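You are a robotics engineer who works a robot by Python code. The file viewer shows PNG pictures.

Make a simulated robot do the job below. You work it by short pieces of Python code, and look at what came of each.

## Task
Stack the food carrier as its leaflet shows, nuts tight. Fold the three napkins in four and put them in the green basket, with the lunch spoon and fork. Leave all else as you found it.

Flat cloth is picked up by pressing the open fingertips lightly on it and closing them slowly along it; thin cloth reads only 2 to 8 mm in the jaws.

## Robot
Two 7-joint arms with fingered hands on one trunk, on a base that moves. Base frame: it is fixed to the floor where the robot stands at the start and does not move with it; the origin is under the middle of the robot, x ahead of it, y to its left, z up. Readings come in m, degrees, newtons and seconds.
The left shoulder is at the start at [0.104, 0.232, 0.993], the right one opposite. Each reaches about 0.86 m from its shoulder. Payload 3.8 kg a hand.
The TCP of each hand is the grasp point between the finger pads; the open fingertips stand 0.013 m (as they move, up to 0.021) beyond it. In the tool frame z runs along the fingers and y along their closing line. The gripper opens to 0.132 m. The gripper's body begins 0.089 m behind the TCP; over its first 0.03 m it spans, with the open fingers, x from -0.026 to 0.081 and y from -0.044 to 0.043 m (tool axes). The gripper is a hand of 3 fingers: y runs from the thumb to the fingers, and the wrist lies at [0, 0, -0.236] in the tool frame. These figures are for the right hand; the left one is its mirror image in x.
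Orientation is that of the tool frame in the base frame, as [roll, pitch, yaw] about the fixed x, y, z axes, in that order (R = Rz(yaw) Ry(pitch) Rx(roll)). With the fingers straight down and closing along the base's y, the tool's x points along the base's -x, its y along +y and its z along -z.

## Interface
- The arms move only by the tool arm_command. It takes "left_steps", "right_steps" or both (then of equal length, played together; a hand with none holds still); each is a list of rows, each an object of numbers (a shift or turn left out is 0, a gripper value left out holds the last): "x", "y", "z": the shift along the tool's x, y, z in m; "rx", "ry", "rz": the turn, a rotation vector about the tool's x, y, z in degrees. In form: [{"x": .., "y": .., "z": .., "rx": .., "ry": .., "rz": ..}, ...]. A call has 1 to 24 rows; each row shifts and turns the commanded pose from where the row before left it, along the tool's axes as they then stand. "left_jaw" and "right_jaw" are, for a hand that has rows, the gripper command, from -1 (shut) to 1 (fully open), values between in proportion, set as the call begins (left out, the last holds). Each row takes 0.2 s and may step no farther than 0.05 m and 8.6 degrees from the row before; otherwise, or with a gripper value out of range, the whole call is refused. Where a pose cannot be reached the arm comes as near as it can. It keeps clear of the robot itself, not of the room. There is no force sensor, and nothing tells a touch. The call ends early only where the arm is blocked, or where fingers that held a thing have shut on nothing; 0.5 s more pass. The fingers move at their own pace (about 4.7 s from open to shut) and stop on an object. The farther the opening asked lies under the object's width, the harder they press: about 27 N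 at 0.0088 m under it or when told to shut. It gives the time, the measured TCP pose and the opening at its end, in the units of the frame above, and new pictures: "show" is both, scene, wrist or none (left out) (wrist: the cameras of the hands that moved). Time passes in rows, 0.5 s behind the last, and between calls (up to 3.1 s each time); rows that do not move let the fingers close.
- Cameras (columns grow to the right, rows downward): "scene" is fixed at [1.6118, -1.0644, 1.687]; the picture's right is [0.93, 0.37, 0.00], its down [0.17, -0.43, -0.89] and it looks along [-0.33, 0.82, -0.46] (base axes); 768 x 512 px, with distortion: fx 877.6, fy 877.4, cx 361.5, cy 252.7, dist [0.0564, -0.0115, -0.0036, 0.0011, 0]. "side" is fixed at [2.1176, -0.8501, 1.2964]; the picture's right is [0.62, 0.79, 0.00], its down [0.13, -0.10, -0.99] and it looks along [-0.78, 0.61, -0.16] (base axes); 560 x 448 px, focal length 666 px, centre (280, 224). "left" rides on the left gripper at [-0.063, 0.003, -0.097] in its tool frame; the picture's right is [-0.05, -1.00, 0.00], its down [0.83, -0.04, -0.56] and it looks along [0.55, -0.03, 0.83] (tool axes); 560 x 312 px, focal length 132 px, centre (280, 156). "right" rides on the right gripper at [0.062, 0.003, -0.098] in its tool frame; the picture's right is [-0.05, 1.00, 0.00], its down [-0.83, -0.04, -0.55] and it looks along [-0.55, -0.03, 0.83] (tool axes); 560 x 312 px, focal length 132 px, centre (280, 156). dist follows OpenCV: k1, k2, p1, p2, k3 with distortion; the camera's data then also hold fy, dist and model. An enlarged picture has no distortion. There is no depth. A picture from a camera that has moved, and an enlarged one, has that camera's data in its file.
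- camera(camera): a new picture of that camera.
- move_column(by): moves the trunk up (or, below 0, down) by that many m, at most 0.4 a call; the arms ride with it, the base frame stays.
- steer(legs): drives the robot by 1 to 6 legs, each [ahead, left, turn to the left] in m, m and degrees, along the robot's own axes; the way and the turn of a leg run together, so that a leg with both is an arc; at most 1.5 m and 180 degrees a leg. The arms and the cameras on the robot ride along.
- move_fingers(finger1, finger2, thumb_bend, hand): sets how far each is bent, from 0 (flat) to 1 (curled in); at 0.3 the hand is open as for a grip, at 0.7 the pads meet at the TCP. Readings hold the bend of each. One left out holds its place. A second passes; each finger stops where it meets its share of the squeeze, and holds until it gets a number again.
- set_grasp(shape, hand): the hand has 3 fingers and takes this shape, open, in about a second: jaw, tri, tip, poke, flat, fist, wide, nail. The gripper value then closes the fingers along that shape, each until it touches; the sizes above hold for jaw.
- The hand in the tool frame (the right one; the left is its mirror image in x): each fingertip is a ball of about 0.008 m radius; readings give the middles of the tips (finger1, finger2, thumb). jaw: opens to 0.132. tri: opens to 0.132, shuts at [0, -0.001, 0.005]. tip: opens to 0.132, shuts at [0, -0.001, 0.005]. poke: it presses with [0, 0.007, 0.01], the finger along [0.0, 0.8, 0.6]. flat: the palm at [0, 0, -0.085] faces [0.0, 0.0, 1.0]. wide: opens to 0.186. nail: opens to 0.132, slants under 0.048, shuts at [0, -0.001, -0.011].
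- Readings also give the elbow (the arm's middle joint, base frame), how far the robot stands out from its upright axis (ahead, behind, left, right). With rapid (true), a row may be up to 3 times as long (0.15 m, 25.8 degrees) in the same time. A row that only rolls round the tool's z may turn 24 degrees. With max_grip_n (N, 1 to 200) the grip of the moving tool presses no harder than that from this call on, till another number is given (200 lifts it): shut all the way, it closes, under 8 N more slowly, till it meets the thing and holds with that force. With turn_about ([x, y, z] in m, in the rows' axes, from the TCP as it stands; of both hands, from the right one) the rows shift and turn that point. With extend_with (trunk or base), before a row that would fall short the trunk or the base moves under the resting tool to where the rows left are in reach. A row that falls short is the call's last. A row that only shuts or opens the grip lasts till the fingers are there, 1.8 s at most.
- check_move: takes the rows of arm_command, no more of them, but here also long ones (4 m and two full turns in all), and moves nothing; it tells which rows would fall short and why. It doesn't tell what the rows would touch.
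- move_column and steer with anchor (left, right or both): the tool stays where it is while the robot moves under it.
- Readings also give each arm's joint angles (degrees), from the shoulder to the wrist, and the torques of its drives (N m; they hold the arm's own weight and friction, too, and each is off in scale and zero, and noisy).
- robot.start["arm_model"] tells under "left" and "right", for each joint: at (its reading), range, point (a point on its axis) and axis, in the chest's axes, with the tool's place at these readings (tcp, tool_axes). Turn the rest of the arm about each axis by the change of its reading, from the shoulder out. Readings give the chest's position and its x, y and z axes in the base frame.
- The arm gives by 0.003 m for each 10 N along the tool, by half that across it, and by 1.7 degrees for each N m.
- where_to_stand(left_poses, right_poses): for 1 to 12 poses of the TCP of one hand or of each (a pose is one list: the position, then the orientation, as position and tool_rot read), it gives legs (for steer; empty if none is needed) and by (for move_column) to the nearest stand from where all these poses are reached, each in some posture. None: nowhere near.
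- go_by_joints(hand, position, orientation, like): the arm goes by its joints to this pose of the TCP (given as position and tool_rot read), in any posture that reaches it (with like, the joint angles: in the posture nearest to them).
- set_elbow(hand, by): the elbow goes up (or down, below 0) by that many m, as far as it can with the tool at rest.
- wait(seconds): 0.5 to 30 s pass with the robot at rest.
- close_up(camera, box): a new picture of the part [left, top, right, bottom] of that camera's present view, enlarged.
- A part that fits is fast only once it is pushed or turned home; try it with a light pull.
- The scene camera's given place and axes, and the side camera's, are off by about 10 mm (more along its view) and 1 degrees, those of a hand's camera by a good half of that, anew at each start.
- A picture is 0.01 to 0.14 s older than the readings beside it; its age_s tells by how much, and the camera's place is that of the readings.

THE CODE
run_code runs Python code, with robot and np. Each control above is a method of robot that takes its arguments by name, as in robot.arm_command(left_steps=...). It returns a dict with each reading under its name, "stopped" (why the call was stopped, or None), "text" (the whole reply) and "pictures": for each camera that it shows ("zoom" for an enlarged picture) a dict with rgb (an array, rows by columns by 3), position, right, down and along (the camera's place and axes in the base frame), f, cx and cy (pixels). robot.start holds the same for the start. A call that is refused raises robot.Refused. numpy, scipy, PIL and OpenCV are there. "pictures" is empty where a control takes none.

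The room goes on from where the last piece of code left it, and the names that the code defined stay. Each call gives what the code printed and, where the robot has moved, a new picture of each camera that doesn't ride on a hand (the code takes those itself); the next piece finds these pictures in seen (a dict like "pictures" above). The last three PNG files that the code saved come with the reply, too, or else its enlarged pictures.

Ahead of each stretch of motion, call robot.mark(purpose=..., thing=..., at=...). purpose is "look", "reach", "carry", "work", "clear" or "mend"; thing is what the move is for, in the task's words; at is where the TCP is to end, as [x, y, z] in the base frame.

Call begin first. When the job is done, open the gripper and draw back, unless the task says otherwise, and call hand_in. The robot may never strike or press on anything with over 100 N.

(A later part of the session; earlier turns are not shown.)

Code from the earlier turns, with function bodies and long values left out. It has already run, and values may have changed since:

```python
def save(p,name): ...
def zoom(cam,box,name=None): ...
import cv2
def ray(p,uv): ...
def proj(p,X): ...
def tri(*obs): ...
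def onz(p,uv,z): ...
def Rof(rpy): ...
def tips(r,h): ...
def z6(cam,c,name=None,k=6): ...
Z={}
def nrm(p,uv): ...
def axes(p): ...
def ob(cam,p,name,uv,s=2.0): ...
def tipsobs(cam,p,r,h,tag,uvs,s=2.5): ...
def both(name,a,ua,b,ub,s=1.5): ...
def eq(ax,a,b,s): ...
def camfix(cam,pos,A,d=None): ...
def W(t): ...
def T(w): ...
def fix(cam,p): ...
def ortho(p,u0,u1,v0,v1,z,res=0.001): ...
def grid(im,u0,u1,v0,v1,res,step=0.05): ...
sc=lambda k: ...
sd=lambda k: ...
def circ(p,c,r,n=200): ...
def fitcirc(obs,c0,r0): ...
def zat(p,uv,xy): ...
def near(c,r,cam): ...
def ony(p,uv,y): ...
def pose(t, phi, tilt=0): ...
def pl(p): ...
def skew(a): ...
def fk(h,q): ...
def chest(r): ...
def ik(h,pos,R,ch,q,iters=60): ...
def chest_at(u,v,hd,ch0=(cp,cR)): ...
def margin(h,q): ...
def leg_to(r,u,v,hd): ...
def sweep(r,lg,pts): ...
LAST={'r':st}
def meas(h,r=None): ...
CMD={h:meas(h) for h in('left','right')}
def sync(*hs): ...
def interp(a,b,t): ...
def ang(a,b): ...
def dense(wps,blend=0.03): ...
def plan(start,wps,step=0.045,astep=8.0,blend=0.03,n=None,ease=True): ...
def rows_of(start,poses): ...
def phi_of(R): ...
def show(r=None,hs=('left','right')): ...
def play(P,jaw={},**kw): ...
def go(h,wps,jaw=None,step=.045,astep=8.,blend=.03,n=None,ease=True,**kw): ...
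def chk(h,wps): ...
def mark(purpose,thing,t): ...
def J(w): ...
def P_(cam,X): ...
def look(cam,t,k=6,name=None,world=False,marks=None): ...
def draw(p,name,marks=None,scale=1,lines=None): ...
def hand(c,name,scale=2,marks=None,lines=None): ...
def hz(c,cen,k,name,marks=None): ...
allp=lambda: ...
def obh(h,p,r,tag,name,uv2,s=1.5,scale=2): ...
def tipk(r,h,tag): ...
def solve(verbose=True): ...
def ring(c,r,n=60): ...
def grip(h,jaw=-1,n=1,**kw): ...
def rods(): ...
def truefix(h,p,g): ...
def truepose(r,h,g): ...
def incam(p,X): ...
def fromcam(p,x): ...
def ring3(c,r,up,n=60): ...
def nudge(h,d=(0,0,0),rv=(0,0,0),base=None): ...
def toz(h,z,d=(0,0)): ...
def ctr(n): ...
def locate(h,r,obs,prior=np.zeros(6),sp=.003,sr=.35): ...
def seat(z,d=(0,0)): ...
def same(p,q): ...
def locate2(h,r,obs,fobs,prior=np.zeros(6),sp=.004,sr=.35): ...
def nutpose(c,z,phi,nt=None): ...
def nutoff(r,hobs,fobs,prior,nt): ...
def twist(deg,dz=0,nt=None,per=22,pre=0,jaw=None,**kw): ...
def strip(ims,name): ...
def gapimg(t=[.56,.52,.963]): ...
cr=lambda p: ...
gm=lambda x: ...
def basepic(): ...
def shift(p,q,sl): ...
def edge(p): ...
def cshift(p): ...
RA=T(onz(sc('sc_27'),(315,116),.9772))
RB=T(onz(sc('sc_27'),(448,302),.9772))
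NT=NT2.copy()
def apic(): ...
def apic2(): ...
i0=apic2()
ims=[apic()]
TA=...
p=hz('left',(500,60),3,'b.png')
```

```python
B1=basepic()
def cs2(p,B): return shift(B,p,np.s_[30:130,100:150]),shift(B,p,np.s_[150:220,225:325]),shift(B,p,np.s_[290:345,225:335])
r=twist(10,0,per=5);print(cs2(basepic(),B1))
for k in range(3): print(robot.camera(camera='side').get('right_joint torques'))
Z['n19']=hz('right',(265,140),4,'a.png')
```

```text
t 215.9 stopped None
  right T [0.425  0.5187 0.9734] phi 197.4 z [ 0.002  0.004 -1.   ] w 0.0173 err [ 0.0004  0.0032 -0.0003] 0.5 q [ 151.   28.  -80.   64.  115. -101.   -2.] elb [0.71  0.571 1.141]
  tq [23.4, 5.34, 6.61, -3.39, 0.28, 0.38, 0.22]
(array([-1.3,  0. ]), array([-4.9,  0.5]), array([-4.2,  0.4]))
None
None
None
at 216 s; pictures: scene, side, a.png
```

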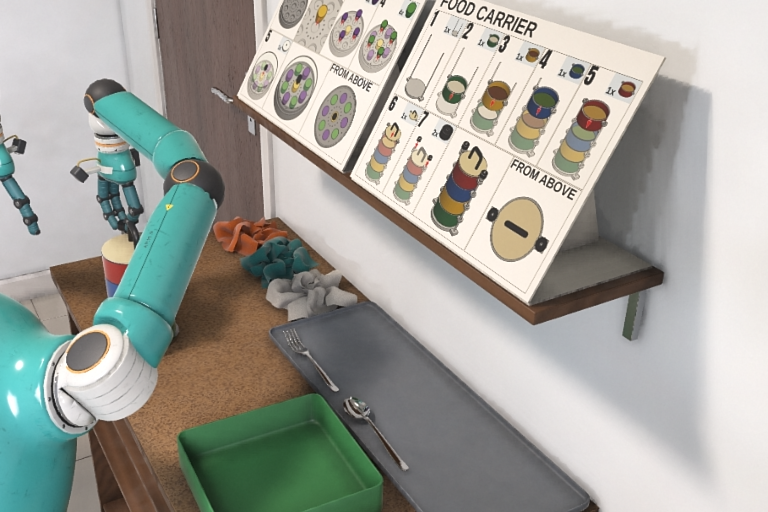

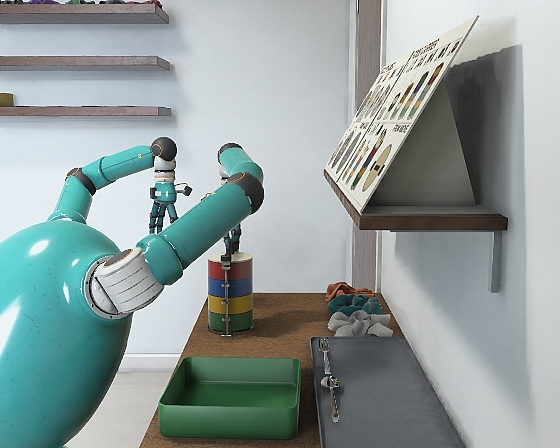

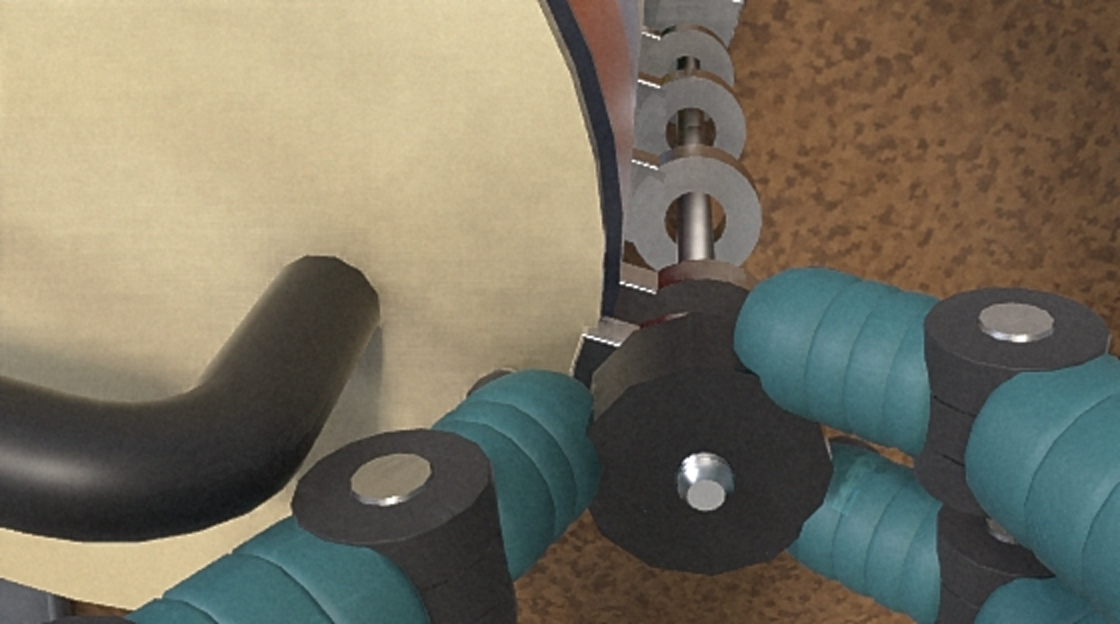

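```python
mark('mend','second nut',[.423,.518,.974])
r=twist(-35,0,per=12);TA=442-35
HA=CMD['right']
p1=look('side',[.56,.52,.975],12,None);draw(fix('side',p1),'c.png',[W(RB)],2);Z['sd_33']=p1
print(T(HA[0]+HA[1]@[NT[0],NT[1],0]),T(meas('right')[0]+HA[1]@[NT[0],NT[1],0]))
Z['sc_33']=look('scene',[.42,.52,.985],12,'b.png',marks=[W(RA)])
```

```text
t 216.9 stopped None
  right T [0.4244 0.5196 0.9738] phi 231.8 z [-0.002 -0.    -1.   ] w 0.0173 err [0.0004 0.0031 0.0001] 0.2 q [ 149.   28.  -76.   64.  112. -103.  -35.] elb [0.708 0.575 1.131]
  tq [22.03, 4.38, 7.13, -2.8, 0.32, 0.34, -0.06]
[0.4227 0.5151 0.9737] [0.4231 0.5182 0.9738]
at 217 s; pictures: scene, side, c.png, b.png
```

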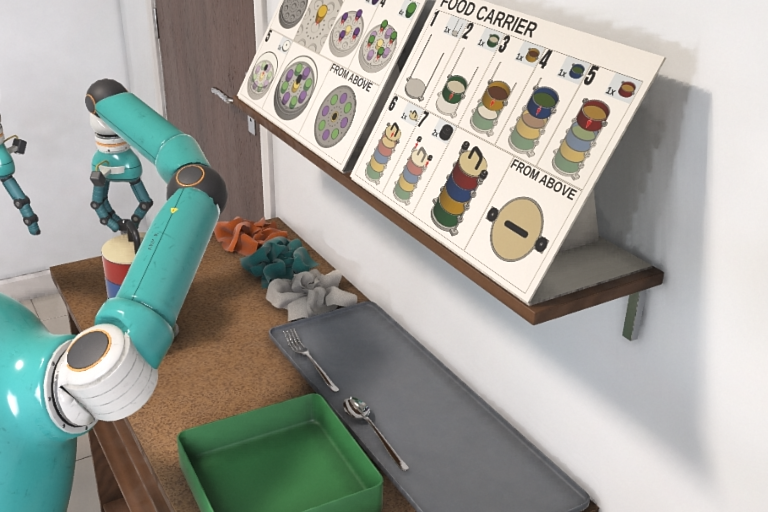

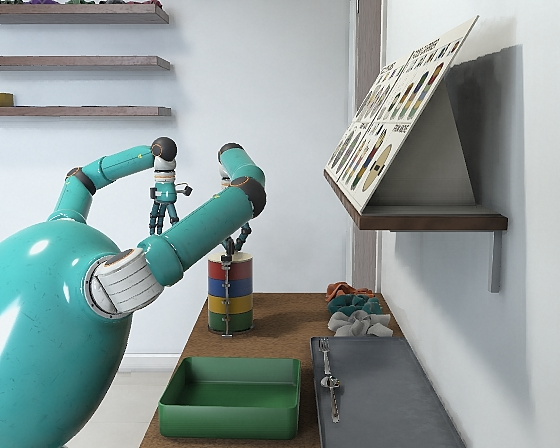

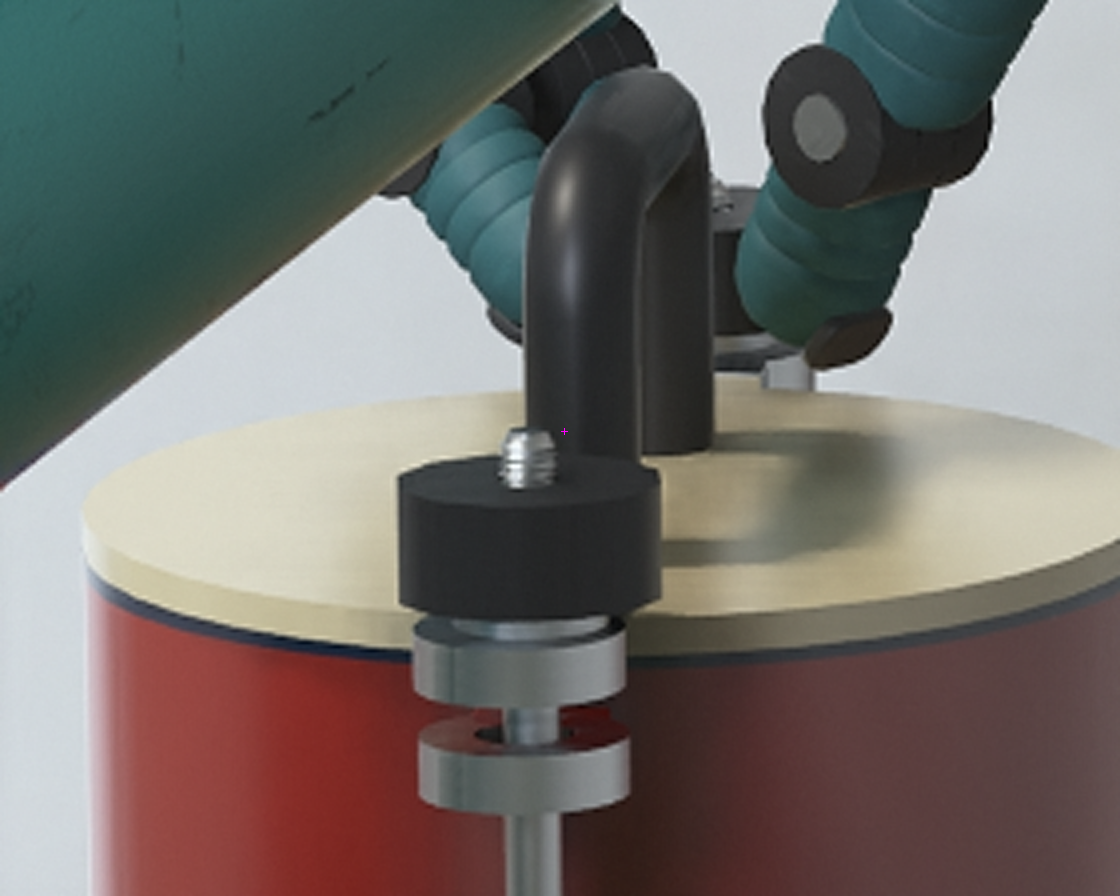

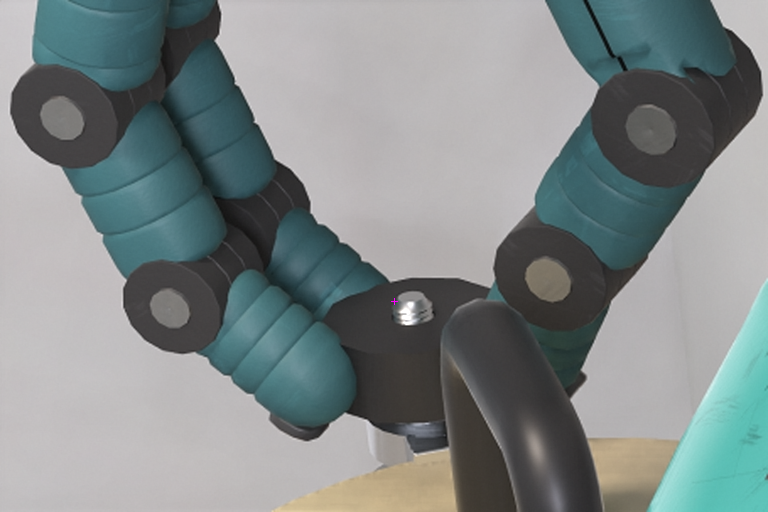

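```python
RA=T(onz(sc('sc_33'),(412,297),.9772));print(RA)
RB=np.array([.5617,.5166,.9772]);OFB=np.array([.0034,-.0031,0]);OFA=np.array([.4229,.5165,0])-RA;print(OFA)
def hop(c,phi,z=.9738):
    wps=[toz('right',1.024),nutpose(c,1.024,phi),nutpose(c,z+.012,phi)]
    PL=plan(CMD['right'],wps,step=.04,astep=8.4,blend=.014)+plan(wps[-1],[nutpose(c,z,phi)],step=.007)
    return play({'right':[CMD['right']]+PL},{'right':J(.0345)})
mark('mend','first nut',[.565,.514,.974])
r=hop(RB+OFB,228)
Z['n20']=hz('right',(285,140),5,'a.png')
```

```text
[0.4199 0.5237 0.9772]
[ 0.003  -0.0072 -0.9772]
t 220.8 stopped None
  right T [0.5666 0.5168 0.9737] phi 227.9 z [-0.004  0.004 -1.   ] w 0.0346 err [ 0.      0.0019 -0.0001] 0.3 q [ 146.   52.  -72.  102.  119. -101.  -17.] elb [0.829 0.643 1.14 ]
at 221 s; pictures: scene, side, a.png
```

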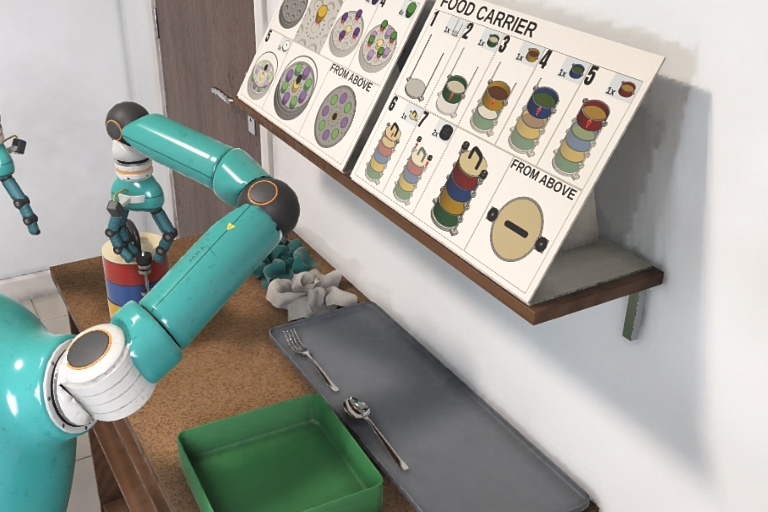

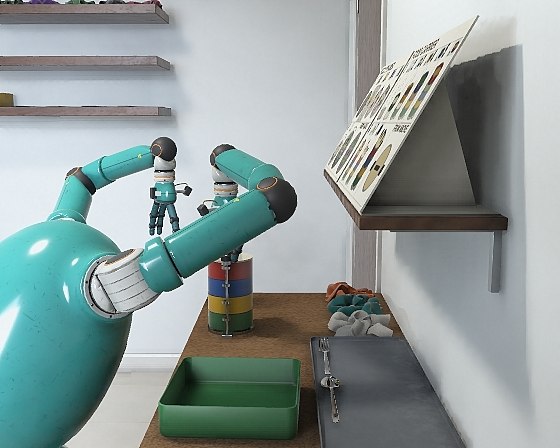

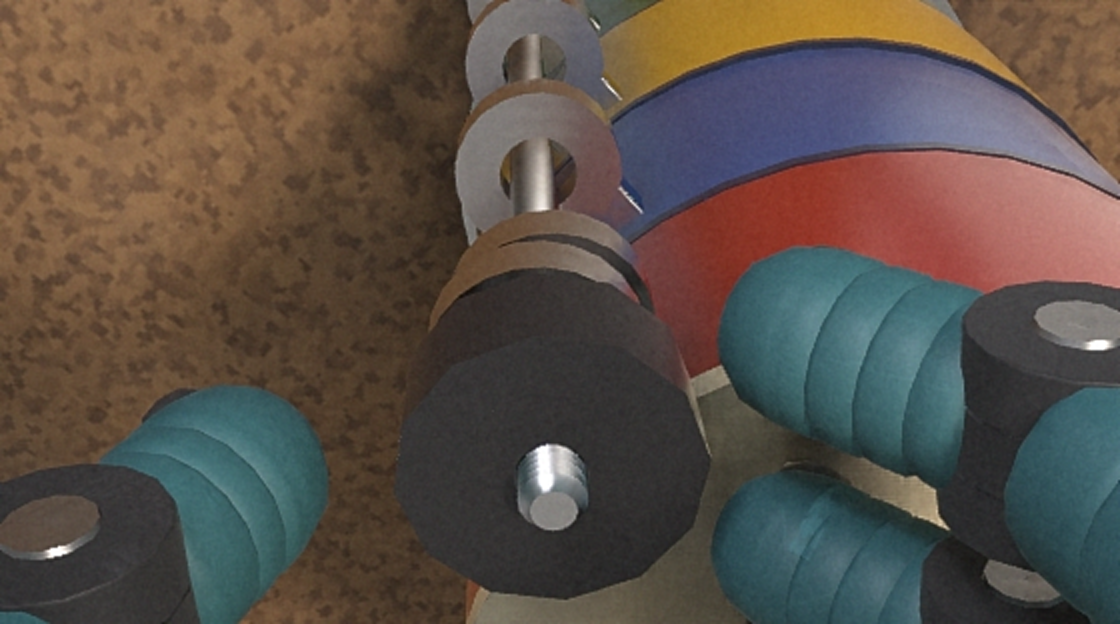

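```python
OFA[2]=0
pa=z6('left',(500,60),None,3)
r=twist(-90,0,pre=1,jaw=-1,per=18);TB=1110-90
pb=z6('left',(500,60),None,3);strip([gm(pa['rgb']),gm(pb['rgb'])],'a.png')
Z['sc_34']=look('scene',[.42,.52,.975],12,'b.png',marks=[W(RA)])
```

```text
t 223.3 stopped None
  right T [0.5632 0.5162 0.9734] phi 318.0 z [-0.  0. -1.] w 0.0181 err [-0.0005  0.0012 -0.0004] 0.0 q [ 142.   50.  -66.  101.  117. -104. -105.] elb [0.818 0.648 1.123]
  tq [17.29, 3.64, 5.96, -2.3, 0.02, 0.01, -0.11]
at 223 s; pictures: scene, side, a.png, b.png
```

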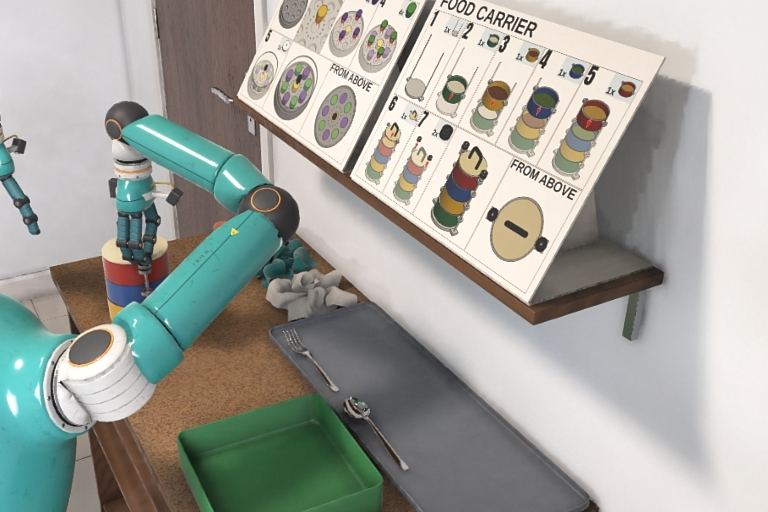

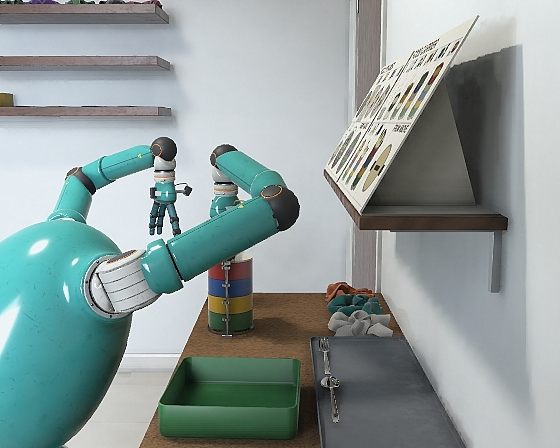

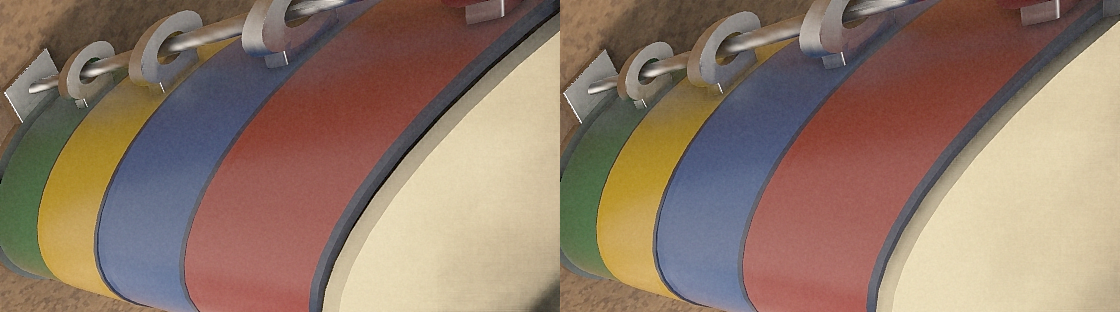

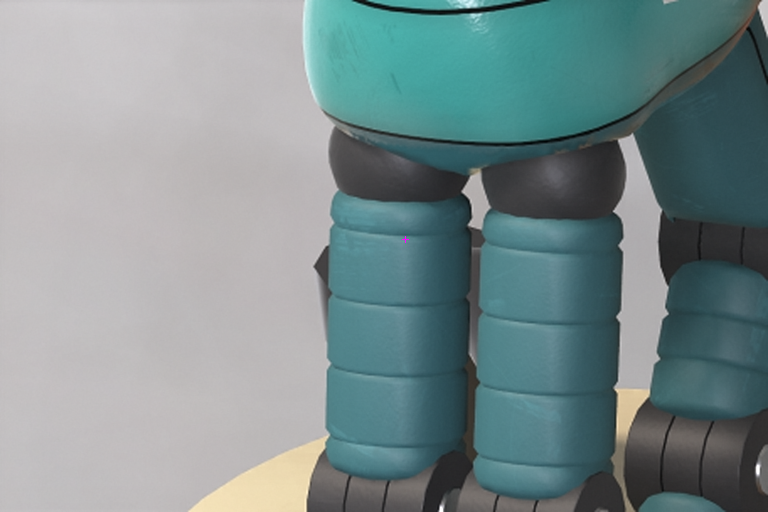

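```python
mark('work','second nut',[.423,.517,.974])
r=hop(RA+OFA,312)
Z['n21']=hz('right',(285,140),5,'a.png')
```

```text
t 226.5 stopped None
  right T [0.421  0.52   0.9736] phi 311.7 z [-0.002  0.003 -1.   ] w 0.0343 err [-0.0006  0.0019 -0.0002] 0.4 q [ 149.   27.  -76.   63.  111. -103. -116.] elb [0.705 0.573 1.131]
at 227 s; pictures: scene, side, a.png
```

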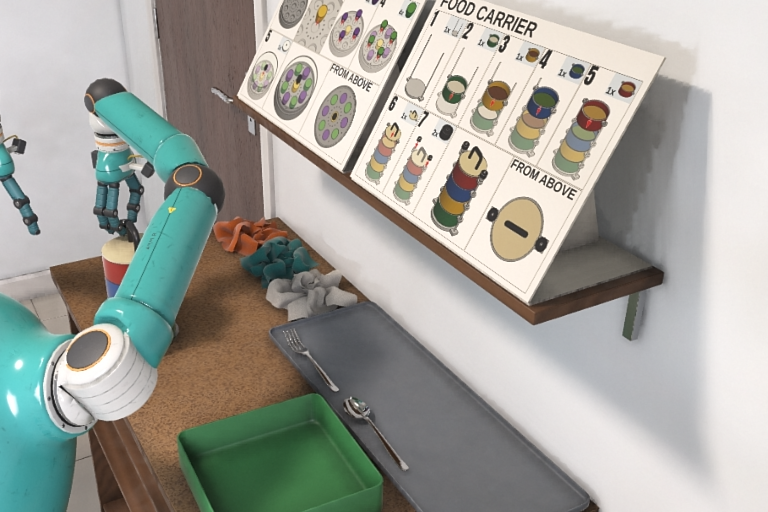

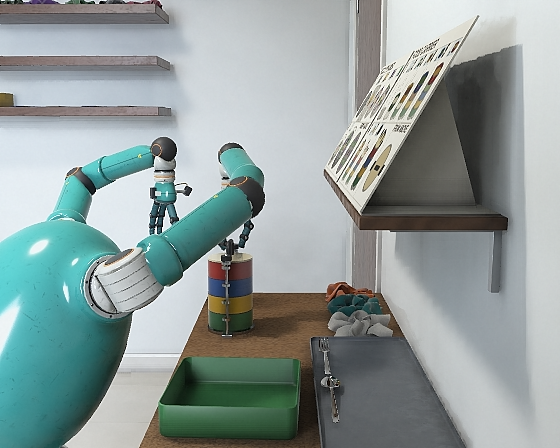

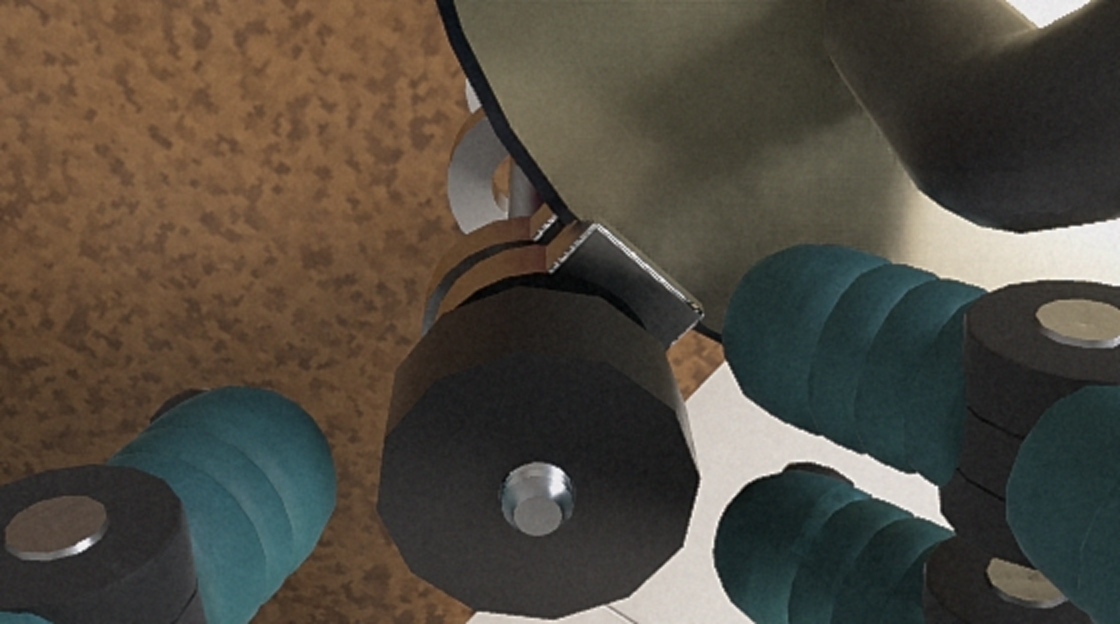

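```python
p,R=CMD['right'];r=play({'right':[(p+R@[0,-.001,.0002],R)]},{'right':-1})
B1=basepic();ims=[]
for i in range(5):
    if i: r=twist(-111,-.0003,pre=1,jaw=J(.0335),per=23)
    r=twist(111,.0004,pre=1 if i else 0,jaw=-1,per=23);TA+=111
    ims.append(apic());s=cs2(basepic(),B1);print(TA,s)
    if r['right_joint torques'][6]>.1 or abs(s[2][0])>6: break
strip([ims[0],ims[len(ims)//2],ims[-1]],'c.png')
```

```text
t 227.2 stopped None
  right T [0.4204 0.5204 0.9737] phi 311.7 z [-0.002  0.003 -1.   ] w 0.0208 err [-0.0006  0.0015  0.0001] 0.4 q [ 149.   27.  -76.   63.  111. -103. -116.] elb [0.704 0.572 1.131]
t 228.7 stopped None
  right T [0.4236 0.5207 0.9727] phi 200.6 z [-0.002 -0.001 -1.   ] w 0.0178 err [-0.0005  0.0028 -0.0005] 0.4 q [154.  29. -87.  64. 120. -97.  -7.] elb [0.715 0.564 1.156]
  tq [20.63, 4.75, 6.1, -2.58, 0.46, 0.07, 0.01]
518 (array([0. , 0.1]), array([-0.2,  0. ]), array([-0.1, -0. ]))
t 231.2 stopped None
  right T [0.4202 0.5211 0.9735] phi 312.1 z [-0.002  0.003 -1.   ] w 0.0343 err [-0.0008  0.0023  0.    ] 0.2 q [ 148.   27.  -75.   63.  110. -104. -116.] elb [0.703 0.573 1.128]
  tq [21.13, 5.62, 5.35, -2.13, -0.06, 0.09, -0.13]
t 233.7 stopped None
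  right T [0.4245 0.5204 0.9726] phi 200.6 z [ 0.001 -0.003 -1.   ] w 0.0203 err [ 0.0003  0.0025 -0.0005] 0.4 q [154.  28. -87.  64. 121. -97.  -7.] elb [0.715 0.564 1.156]
  tq [22.22, 4.47, 5.79, -3.68, 0.26, 0.42, -0.08]
629 (array([0. , 0.1]), array([-0.1, -0. ]), array([-0.2,  0. ]))
t 236.3 stopped None
  right T [0.4211 0.5208 0.9738] phi 311.8 z [-0.001  0.001 -1.   ] w 0.0348 err [0.0001 0.002  0.0004] 0.2 q [ 149.   27.  -76.   63.  111. -103. -116.] elb [0.705 0.573 1.13 ]
  tq [20.05, 5.19, 5.36, -2.22, 0.02, 0.03, -0.13]
t 238.8 stopped None
  right T [0.4237 0.5202 0.9728] phi 200.7 z [-0.006 -0.    -1.   ] w 0.0203 err [-0.0004  0.0024 -0.0002] 0.4 q [154.  29. -86.  65. 120. -97.  -7.] elb [0.716 0.565 1.156]
  tq [19.82, 4.85, 5.7, -3.34, -0.02, 0.17, -0.02]
740 (array([0.1, 0.1]), array([-0.1,  0. ]), array([-0.1,  0. ]))
t 241.3 stopped None
  right T [0.4209 0.521  0.9737] phi 312.0 z [ 0.003  0.002 -1.   ] w 0.0338 err [-0.0001  0.0022  0.0004] 0.2 q [ 148.   27.  -74.   63.  110. -105. -116.] elb [0.703 0.574 1.126]
  tq [21.37, 4.81, 5.27, -2.53, -0.01, -0.01, -0.06]
t 244.1 stopped None
  right T [0.4239 0.5201 0.9726] phi 200.9 z [-0.001 -0.002 -1.   ] w 0.02 err [-0.0002  0.0023 -0.0003] 0.2 q [154.  29. -88.  64. 121. -97.  -8.] elb [0.716 0.564 1.157]
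  tq [21.32, 5.91, 6.16, -4.4, -0.16, 0.19, -0.14]
851 (array([0.1, 0.1]), array([-0.1,  0. ]), array([-0.1, -0. ]))
t 247.0 stopped None
  right T [0.4207 0.521  0.9735] phi 311.9 z [ 0.001 -0.004 -1.   ] w 0.0346 err [-0.0003  0.0022  0.0003] 0.2 q [ 148.   27.  -75.   62.  110. -104. -116.] elb [0.703 0.573 1.126]
  tq [20.23, 5.37, 5.49, -1.86, 0.03, 0.07, -0.09]
t 249.5 stopped None
  right T [0.4241 0.5203 0.9726] phi 200.9 z [ 0.003  0.001 -1.   ] w 0.0186 err [-0.0001  0.0024 -0.0002] 0.2 q [154.  28. -87.  64. 121. -98.  -8.] elb [0.714 0.562 1.156]
  tq [21.17, 4.65, 6.81, -4.28, 0.26, 0.34, -0.05]
962 (array([0.1, 0.1]), array([-0.1, -0.1]), array([-0.2,  0. ]))
at 249 s; pictures: scene, side, c.png
```

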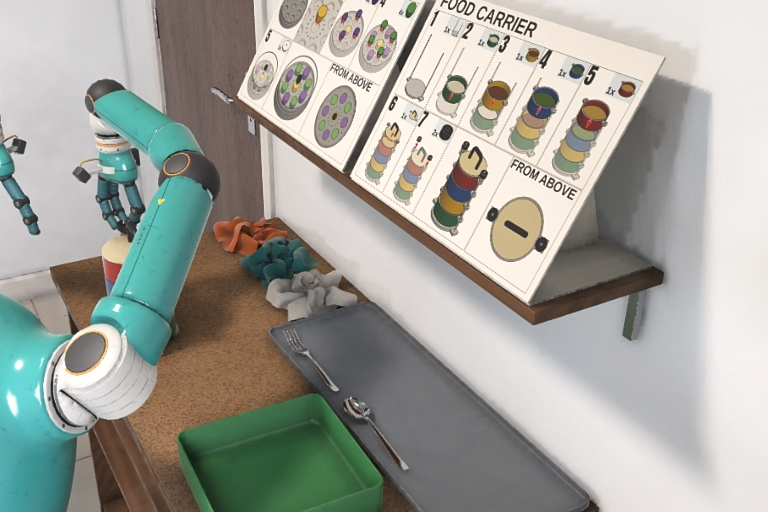

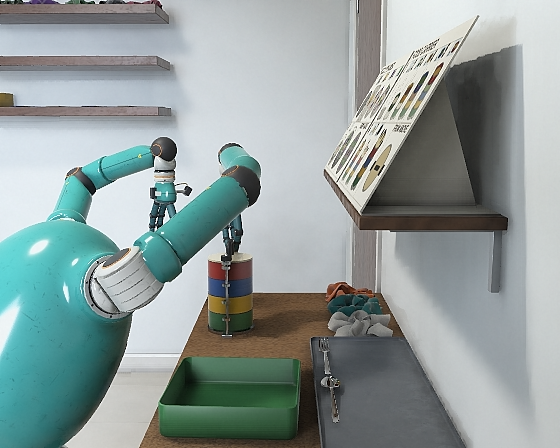

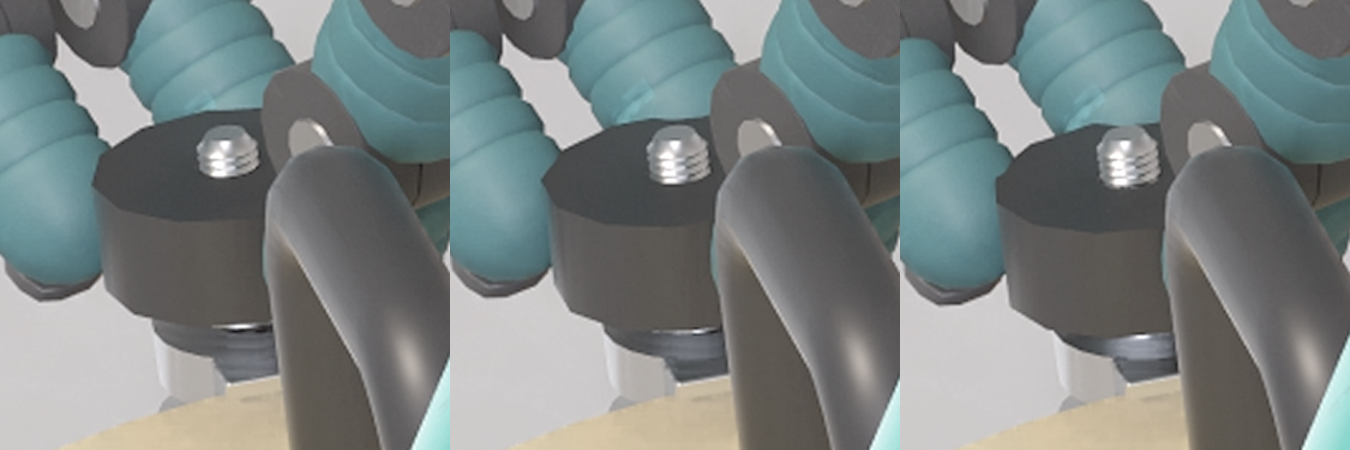

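```python
def frame(t,zd,yd):
    z=W(zd);z=z/np.linalg.norm(z);y=W(yd);y=y-z*(y@z);y/=np.linalg.norm(y);return W(t),np.stack([np.cross(y,z),y,z],1)
def sim(h,PL,r=None,every=3):
    r=r or LAST['r'];ch=chest(r);q=np.radians(r[h+'_joint angles']);worst=0
    for i,w in enumerate(PL):
        q,e,pts=ik(h,*w,ch,q,80);worst=max(worst,e)
        if i%every==0 or i==len(PL)-1: print(i,T(w[0]).round(3),np.degrees(q).round(),round(e,4),'elb',T(pts[3]).round(3),'wr',T(pts[5]).round(3))
    return worst
CC=(RA+RB)/2;print(CC)
for yd,z in(([0,-1,0],.885),([0,1,0],.84)):
    wps=[frame([.35,.52,z+.01],[1,0,0],yd),frame([CC[0]-.008,CC[1],z],[1,0,0],yd)]
    PL=plan(CMD['left'],wps,blend=.02);print(len(PL));sim('left',PL);print(chk('left',wps))
```

```text
[0.4908 0.5201 0.9772]
17
0 [0.333 0.335 0.981] [152.  93. -83. 114. -55. 106. -30.] 0.0 elb [0.235 0.072 1.118] wr [0.319 0.341 1.217]
3 [0.337 0.379 0.961] [144.  85. -88.  96. -43. 105. -30.] 0.0 elb [0.23  0.123 1.109] wr [0.246 0.414 1.176]
6 [0.341 0.422 0.941] [135.  76. -92.  78. -29. 106. -29.] 0.0 elb [0.228 0.175 1.084] wr [0.18  0.469 1.107]
9 [0.345 0.466 0.92 ] [125.  67. -93.  62. -13. 109. -26.] 0.0 elb [0.232 0.222 1.04 ] wr [0.133 0.504 1.018]
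12 [0.35  0.509 0.9  ] [115.  59. -93.  50.   4. 110. -19.] 0.0 elb [0.241 0.255 0.983] wr [0.115 0.519 0.92 ]
15 [0.461 0.52  0.887] [113.  63. -92.  77.   8.  86. -19.] 0.0 elb [0.232 0.237 0.982] wr [0.225 0.52  0.887]
16 [0.483 0.52  0.885] [113.  62. -92.  81.   8.  82. -20.] 0.0 elb [0.233 0.238 0.982] wr [0.246 0.52  0.885]
every row is in reach
left fingertips at the last pose, as now bent (base frame): [[0.66, 0.038, 0.873], [0.66, 0.038, 0.897], [0.753, 0.155, 0.885]]
22
0 [0.333 0.333 0.981] [152.  96. -82. 117. -57. 104. -34.] 0.0 elb [0.235 0.056 1.114] wr [0.326 0.322 1.217]
3 [0.336 0.365 0.959] [146. 104. -82. 119. -55.  86. -57.] 0.0 elb [0.236 0.018 1.09 ] wr [0.286 0.299 1.18 ]
6 [0.339 0.396 0.937] [138. 108. -87. 117. -45.  69. -88.] 0.0 elb [0.237 0.    1.076] wr [0.237 0.295 1.125]
9 [0.342 0.428 0.915] [ 130.  104.  -93.  109.  -26.   61. -126.] 0.0 elb [0.228 0.021 1.067] wr [0.188 0.317 1.055]
12 [0.345 0.459 0.893] [ 119.   93.  -94.   95.   -7.   68. -161.] 0.0 elb [0.212 0.08  1.045] wr [0.146 0.365 0.98 ]
15 [0.347 0.491 0.871] [  89.   72.  -54.   74.  -16.   88. -170.] 0.0001 elb [0.211 0.153 0.931] wr [0.12  0.437 0.908]
18 [0.374 0.52  0.848] [  83.   41.  -16.   54.  -44.  113. -170.] 0.0058 elb [0.282 0.252 0.827] wr [0.141 0.515 0.85 ]
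21 [0.483 0.52  0.84 ] [  74.   36.  -18.   76.  -46.   97. -164.] 0.0 elb [0.305 0.233 0.779] wr [0.246 0.52  0.84 ]
left hand would fall short: row 1 (row 1: joint 6, 7 at its end (1 is at the shoulder); short by 0.005 m and 3.0 degrees; another posture of the arm reaches the last pose; with extend_with the robot looks for a place from which the rows are in reach)
left fingertips at the last pose, as now bent (base frame): [[0.753, 0.153, 0.852], [0.753, 0.153, 0.828], [0.659, 0.038, 0.84]]
at 249 s; pictures: scene, side
```

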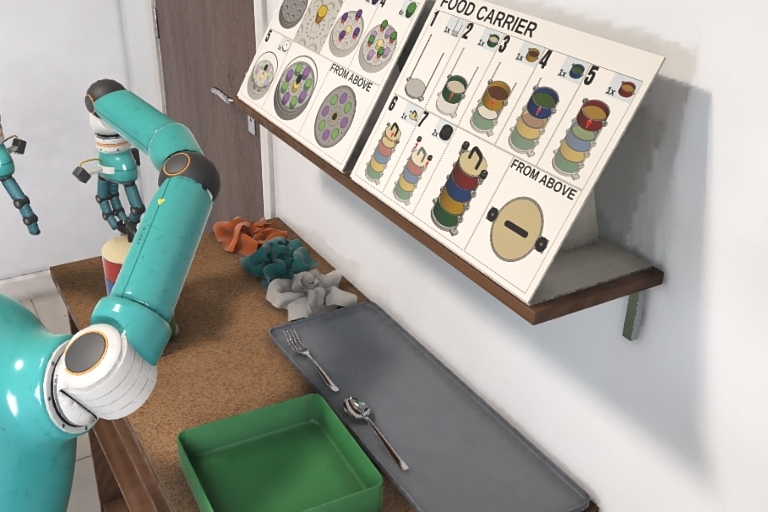

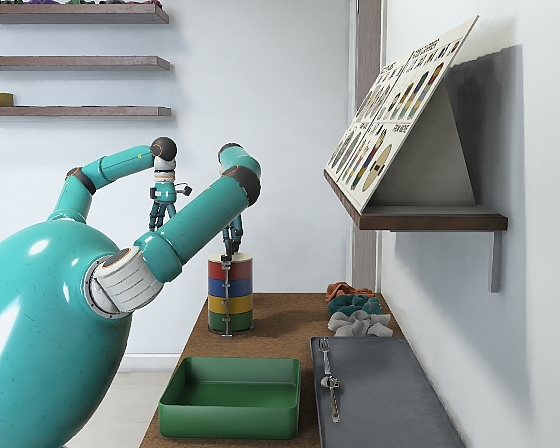

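```python
def handpts(h,w=.132):
    t=w/2+.008;k1=.045+(.065-.045)*(w-.018)/.114;k2=t+.017-(.022)*(w-.018)/.114
    P=[]
    for x in(.012,-.012): P+=[[x,t,.005],[x,k2,-.015],[x,k1,-.046],[x,.03,-.089]]
    P+=[[0,-t,.004],[0,-k2,-.017],[0,-k1,-.046],[0,-.03,-.089],[.07*(1 if h=='right' else -1),0,-.098],[0,0,-.10],[0,0,-.236]]
    return np.array(P)
def wp(h,ps,w=.132): return T(ps[0]+handpts(h,w)@ps[1].T)
d0=[np.cos(np.radians(-1.5)),np.sin(np.radians(-1.5)),0]
d1=[np.cos(np.radians(12)),np.sin(np.radians(12)),0]
ZL=.884
wps=[frame([.325,.505,ZL+.012],[d1[0],d1[1],-.1],[d1[1],-d1[0],0]),frame([.41,CC[1]+.001,ZL],d0,[d0[1],-d0[0],0])]
PL=plan(CMD['left'],wps,step=.04,blend=.03);sim('left',PL)
RH=wp('right',CMD['right'],.02)
for i,p in enumerate(PL):
    X=wp('left',p);dr=np.linalg.norm(X[:,None]-RH[None],axis=2).min();low=X[X[:,2]<.99]
    print(i,round(dr,3),'rodA',np.linalg.norm(low[:,:2]-RA[:2],axis=1).min().round(3),'tin',(np.linalg.norm(low[:,:2]-CC[:2],axis=1).min()-.058).round(3),X[:,2].min().round(3))
```

```text
0 [0.332 0.335 0.981] [152.  94. -83. 114. -55. 106. -30.] 0.0 elb [0.235 0.069 1.117] wr [0.318 0.339 1.217]
3 [0.331 0.375 0.961] [144.  88. -88.  98. -44. 103. -28.] 0.0 elb [0.229 0.107 1.107] wr [0.24  0.397 1.178]
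6 [0.329 0.415 0.941] [136.  82. -92.  83. -30. 101. -27.] 0.0 elb [0.224 0.143 1.086] wr [0.169 0.436 1.114]
9 [0.327 0.454 0.921] [126.  77. -94.  71. -14. 100. -24.] 0.0 elb [0.22  0.174 1.051] wr [0.119 0.455 1.033]
12 [0.33  0.495 0.901] [116.  71. -94.  64.   3.  97. -19.] 0.0 elb [0.218 0.195 1.007] wr [0.099 0.461 0.941]
15 [0.41  0.521 0.884] [113.  60. -93.  63.   8.  98. -19.] 0.0 elb [0.239 0.25  0.974] wr [0.174 0.527 0.884]
0 0.111 rodA 0.147 tin 0.114 0.973
1 0.099 rodA 0.131 tin 0.103 0.961
2 0.082 rodA 0.116 tin 0.093 0.95
3 0.068 rodA 0.102 tin 0.086 0.939
4 0.056 rodA 0.09 tin 0.081 0.929
5 0.05 rodA 0.08 tin 0.079 0.921
6 0.051 rodA 0.074 tin 0.079 0.913
7 0.056 rodA 0.073 tin 0.083 0.906
8 0.063 rodA 0.076 tin 0.088 0.9
9 0.074 rodA 0.082 tin 0.095 0.895
10 0.086 rodA 0.09 tin 0.103 0.887
11 0.1 rodA 0.1 tin 0.112 0.868
12 0.113 rodA 0.107 tin 0.116 0.849
13 0.099 rodA 0.094 tin 0.089 0.829
14 0.09 rodA 0.073 tin 0.062 0.819
15 0.088 rodA 0.071 tin 0.048 0.814
at 249 s; pictures: none, as the robot has not moved
```

```python
mark('reach','food carrier',[.483,.52,ZL])
r=play({'left':PL});r35=r
Z['sd_35']=look('side',[.45,.52,.885],6,None);draw(sd('sd_35'),'c.png',tips(r,'left'),2)
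L3=hand('left','a.png',lines=[ring(W([CC[0],CC[1],.906]),.058),ring(W([CC[0],CC[1],.861]),.058)])
print(proj(sd('sd_35'),tips(r,'left'))*2)
```

```text
t 253.0 stopped None
  left T [0.4106 0.5209 0.8844] phi 268.8 z [ 1.    -0.021  0.   ] w 0.132 err [ 0.0006 -0.0002  0.0004] 0.3 q [112.  60. -92.  64.   8.  98. -18.] elb [0.237 0.248 0.972]
[[251.3182 466.0341]
 [252.6519 357.123 ]
 [909.254  414.6902]]
at 253 s; pictures: scene, side, c.png, a.png
```

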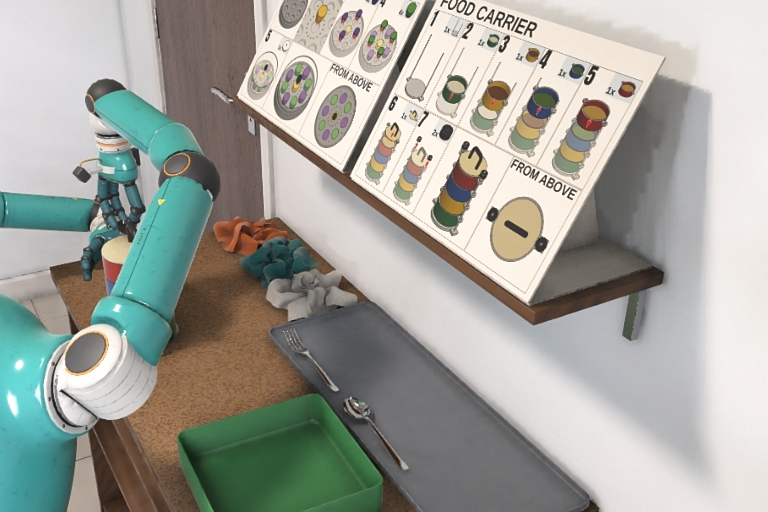

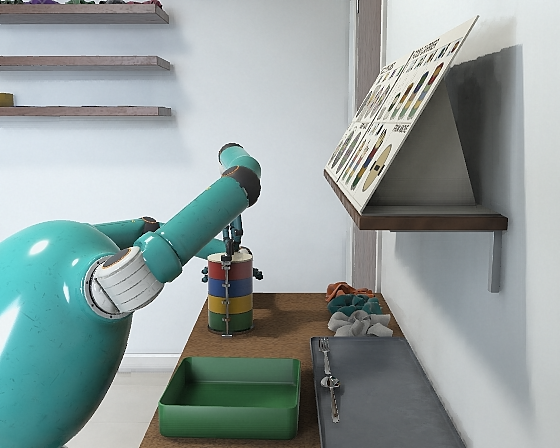

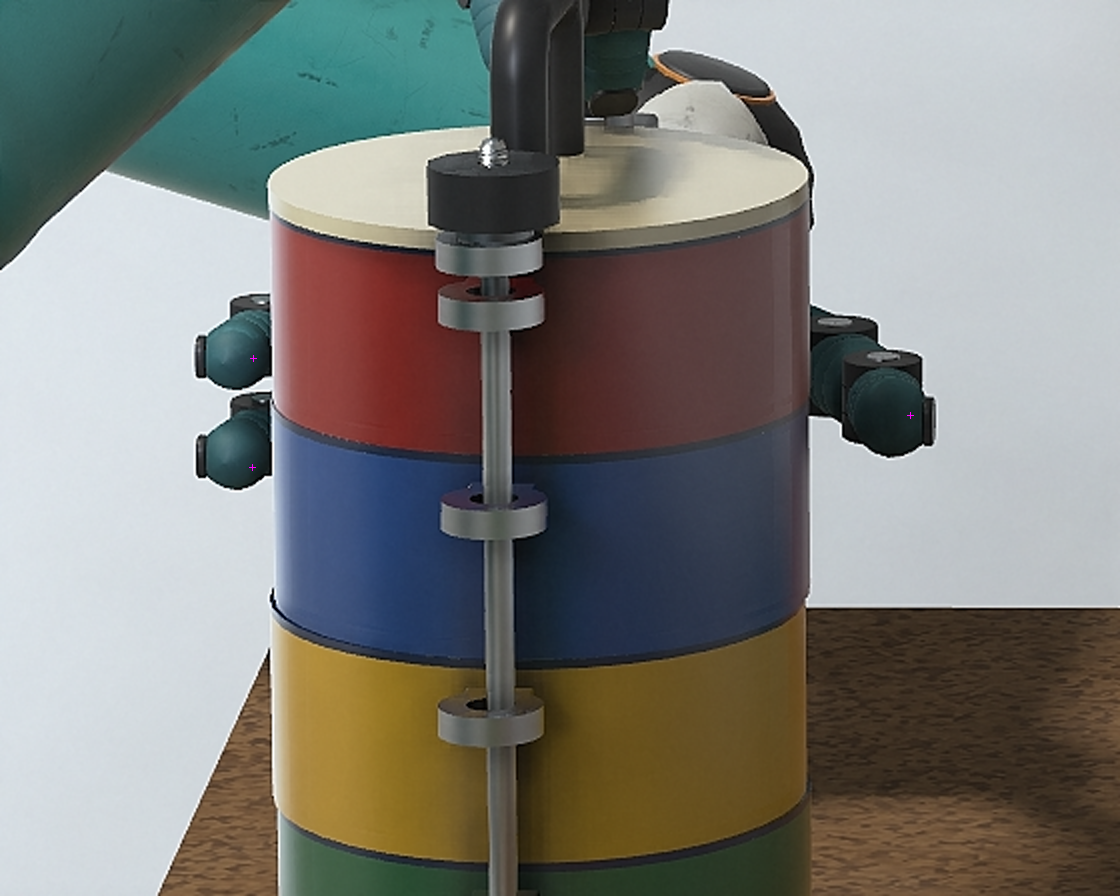

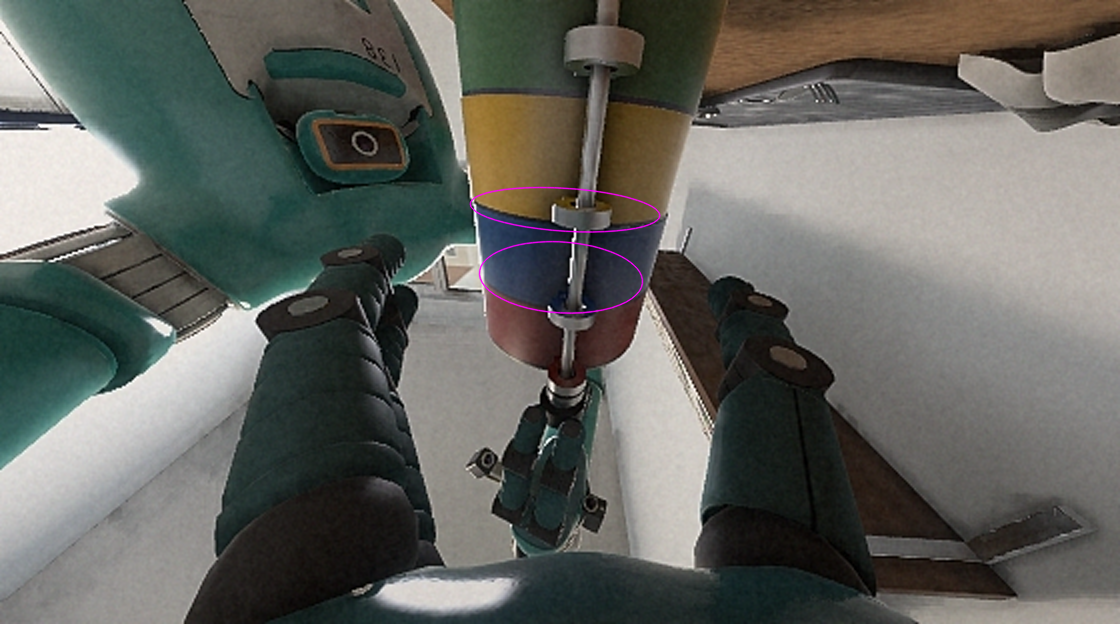

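```python
tg=frame([.4805,CC[1]+.0035,ZL],d0,[d0[1],-d0[0],0])
mid=frame([.44,CC[1]+.004,ZL],d0,[d0[1],-d0[0],0])
r=go('left',[mid,tg],step=.018,blend=.01)
mark('work','second nut',[.423,.519,.973])
r=twist(-111,-.0003,pre=1,jaw=J(.0335),per=23)
r=grip('left',-1,max_grip_n=18);print(r['left_fingertips'])
B1=basepic();NI=[]
for i,dg in enumerate([60,17,17,17]):
    r=twist(dg,.0001,per=20 if i==0 else 9,pre=1 if i==0 else 0,jaw=-1);TA+=dg;s=cs2(basepic(),B1);print(TA,s)
    NI.append(z6('right',(285,165),None,6)['rgb'][:,100:460])
    if r['right_joint torques'][6]>.3 or abs(s[2][0])>10: break
strip([gm(x) for x in NI],'b.png')
p=look('side',[.49,.52,.94],6,None);draw(fix('side',p),'c.png',None,2)
```

```text
t 254.4 stopped None
  left T [0.4808 0.5234 0.8838] phi 268.8 z [ 1.    -0.021  0.   ] w 0.132 err [ 0.0003 -0.0002 -0.0002] 0.3 q [113.  61. -92.  78.   8.  84. -19.] elb [0.236 0.245 0.98 ]
t 256.9 stopped None
  right T [0.4207 0.5209 0.9739] phi 311.9 z [-0.004  0.001 -1.   ] w 0.0332 err [-0.0003  0.0021  0.0008] 0.2 q [ 148.   27.  -74.   63.  110. -104. -116.] elb [0.704 0.573 1.127]
  tq [21.21, 5.52, 5.34, -2.09, -0.03, 0.0, -0.07]
t 258.5 stopped None
  left T [0.4806 0.5236 0.884 ] phi 269.0 z [ 1.    -0.017 -0.   ] w 0.1099 err [ 0.0001 -0.0001  0.    ] 0.5 q [113.  61. -92.  78.   8.  84. -19.] elb [0.236 0.245 0.98 ]
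[[-0.0116, 0.0622, 0.0067], [0.0115, 0.0617, 0.006], [-0.0001, -0.0635, 0.0053]]
t 260.6 stopped None
  right T [0.4228 0.5218 0.9729] phi 251.6 z [ 0.003  0.003 -1.   ] w 0.0186 err [-0.0002  0.0027 -0.0001] 0.5 q [ 151.   28.  -81.   63.  115. -101.  -57.] elb [0.71  0.569 1.141]
  tq [22.16, 4.24, 5.99, -2.71, 0.43, -0.12, -0.06]
1022 (array([0.6, 0. ]), array([-0.1, -0.1]), array([-0.,  0.]))
t 261.5 stopped None
  right T [0.4233 0.5215 0.9729] phi 234.8 z [ 0.  0. -1.] w 0.0184 err [-0.0002  0.0027 -0.    ] 0.2 q [ 152.   28.  -83.   64.  117. -100.  -40.] elb [0.712 0.568 1.146]
  tq [22.86, 4.48, 6.3, -3.24, 0.31, 0.44, -0.02]
1039 (array([ 0.5, -0.1]), array([-0., -0.]), array([ 0., -0.]))
t 262.4 stopped None
  right T [0.424  0.521  0.9726] phi 218.0 z [-0.     0.006 -1.   ] w 0.0184 err [ 0.0001  0.0026 -0.0002] 0.4 q [153.  28. -85.  64. 119. -98. -24.] elb [0.714 0.566 1.152]
  tq [22.72, 4.75, 6.23, -3.11, 0.29, 0.66, 0.01]
1056 (array([0.5, 0.1]), array([-0.1,  0. ]), array([ 0.1, -0. ]))
t 263.1 stopped None
  right T [0.4245 0.5201 0.9723] phi 200.8 z [ 0.002  0.005 -1.   ] w 0.0184 err [ 0.0004  0.0023 -0.0004] 0.3 q [154.  28. -86.  64. 120. -98.  -7.] elb [0.714 0.565 1.154]
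  tq [22.99, 4.58, 6.11, -4.37, 0.26, 0.54, -0.07]
1073 (array([ 0.5, -0. ]), array([-0.1,  0. ]), array([ 0.1, -0.1]))
at 263 s; pictures: scene, side, b.png, c.png
```

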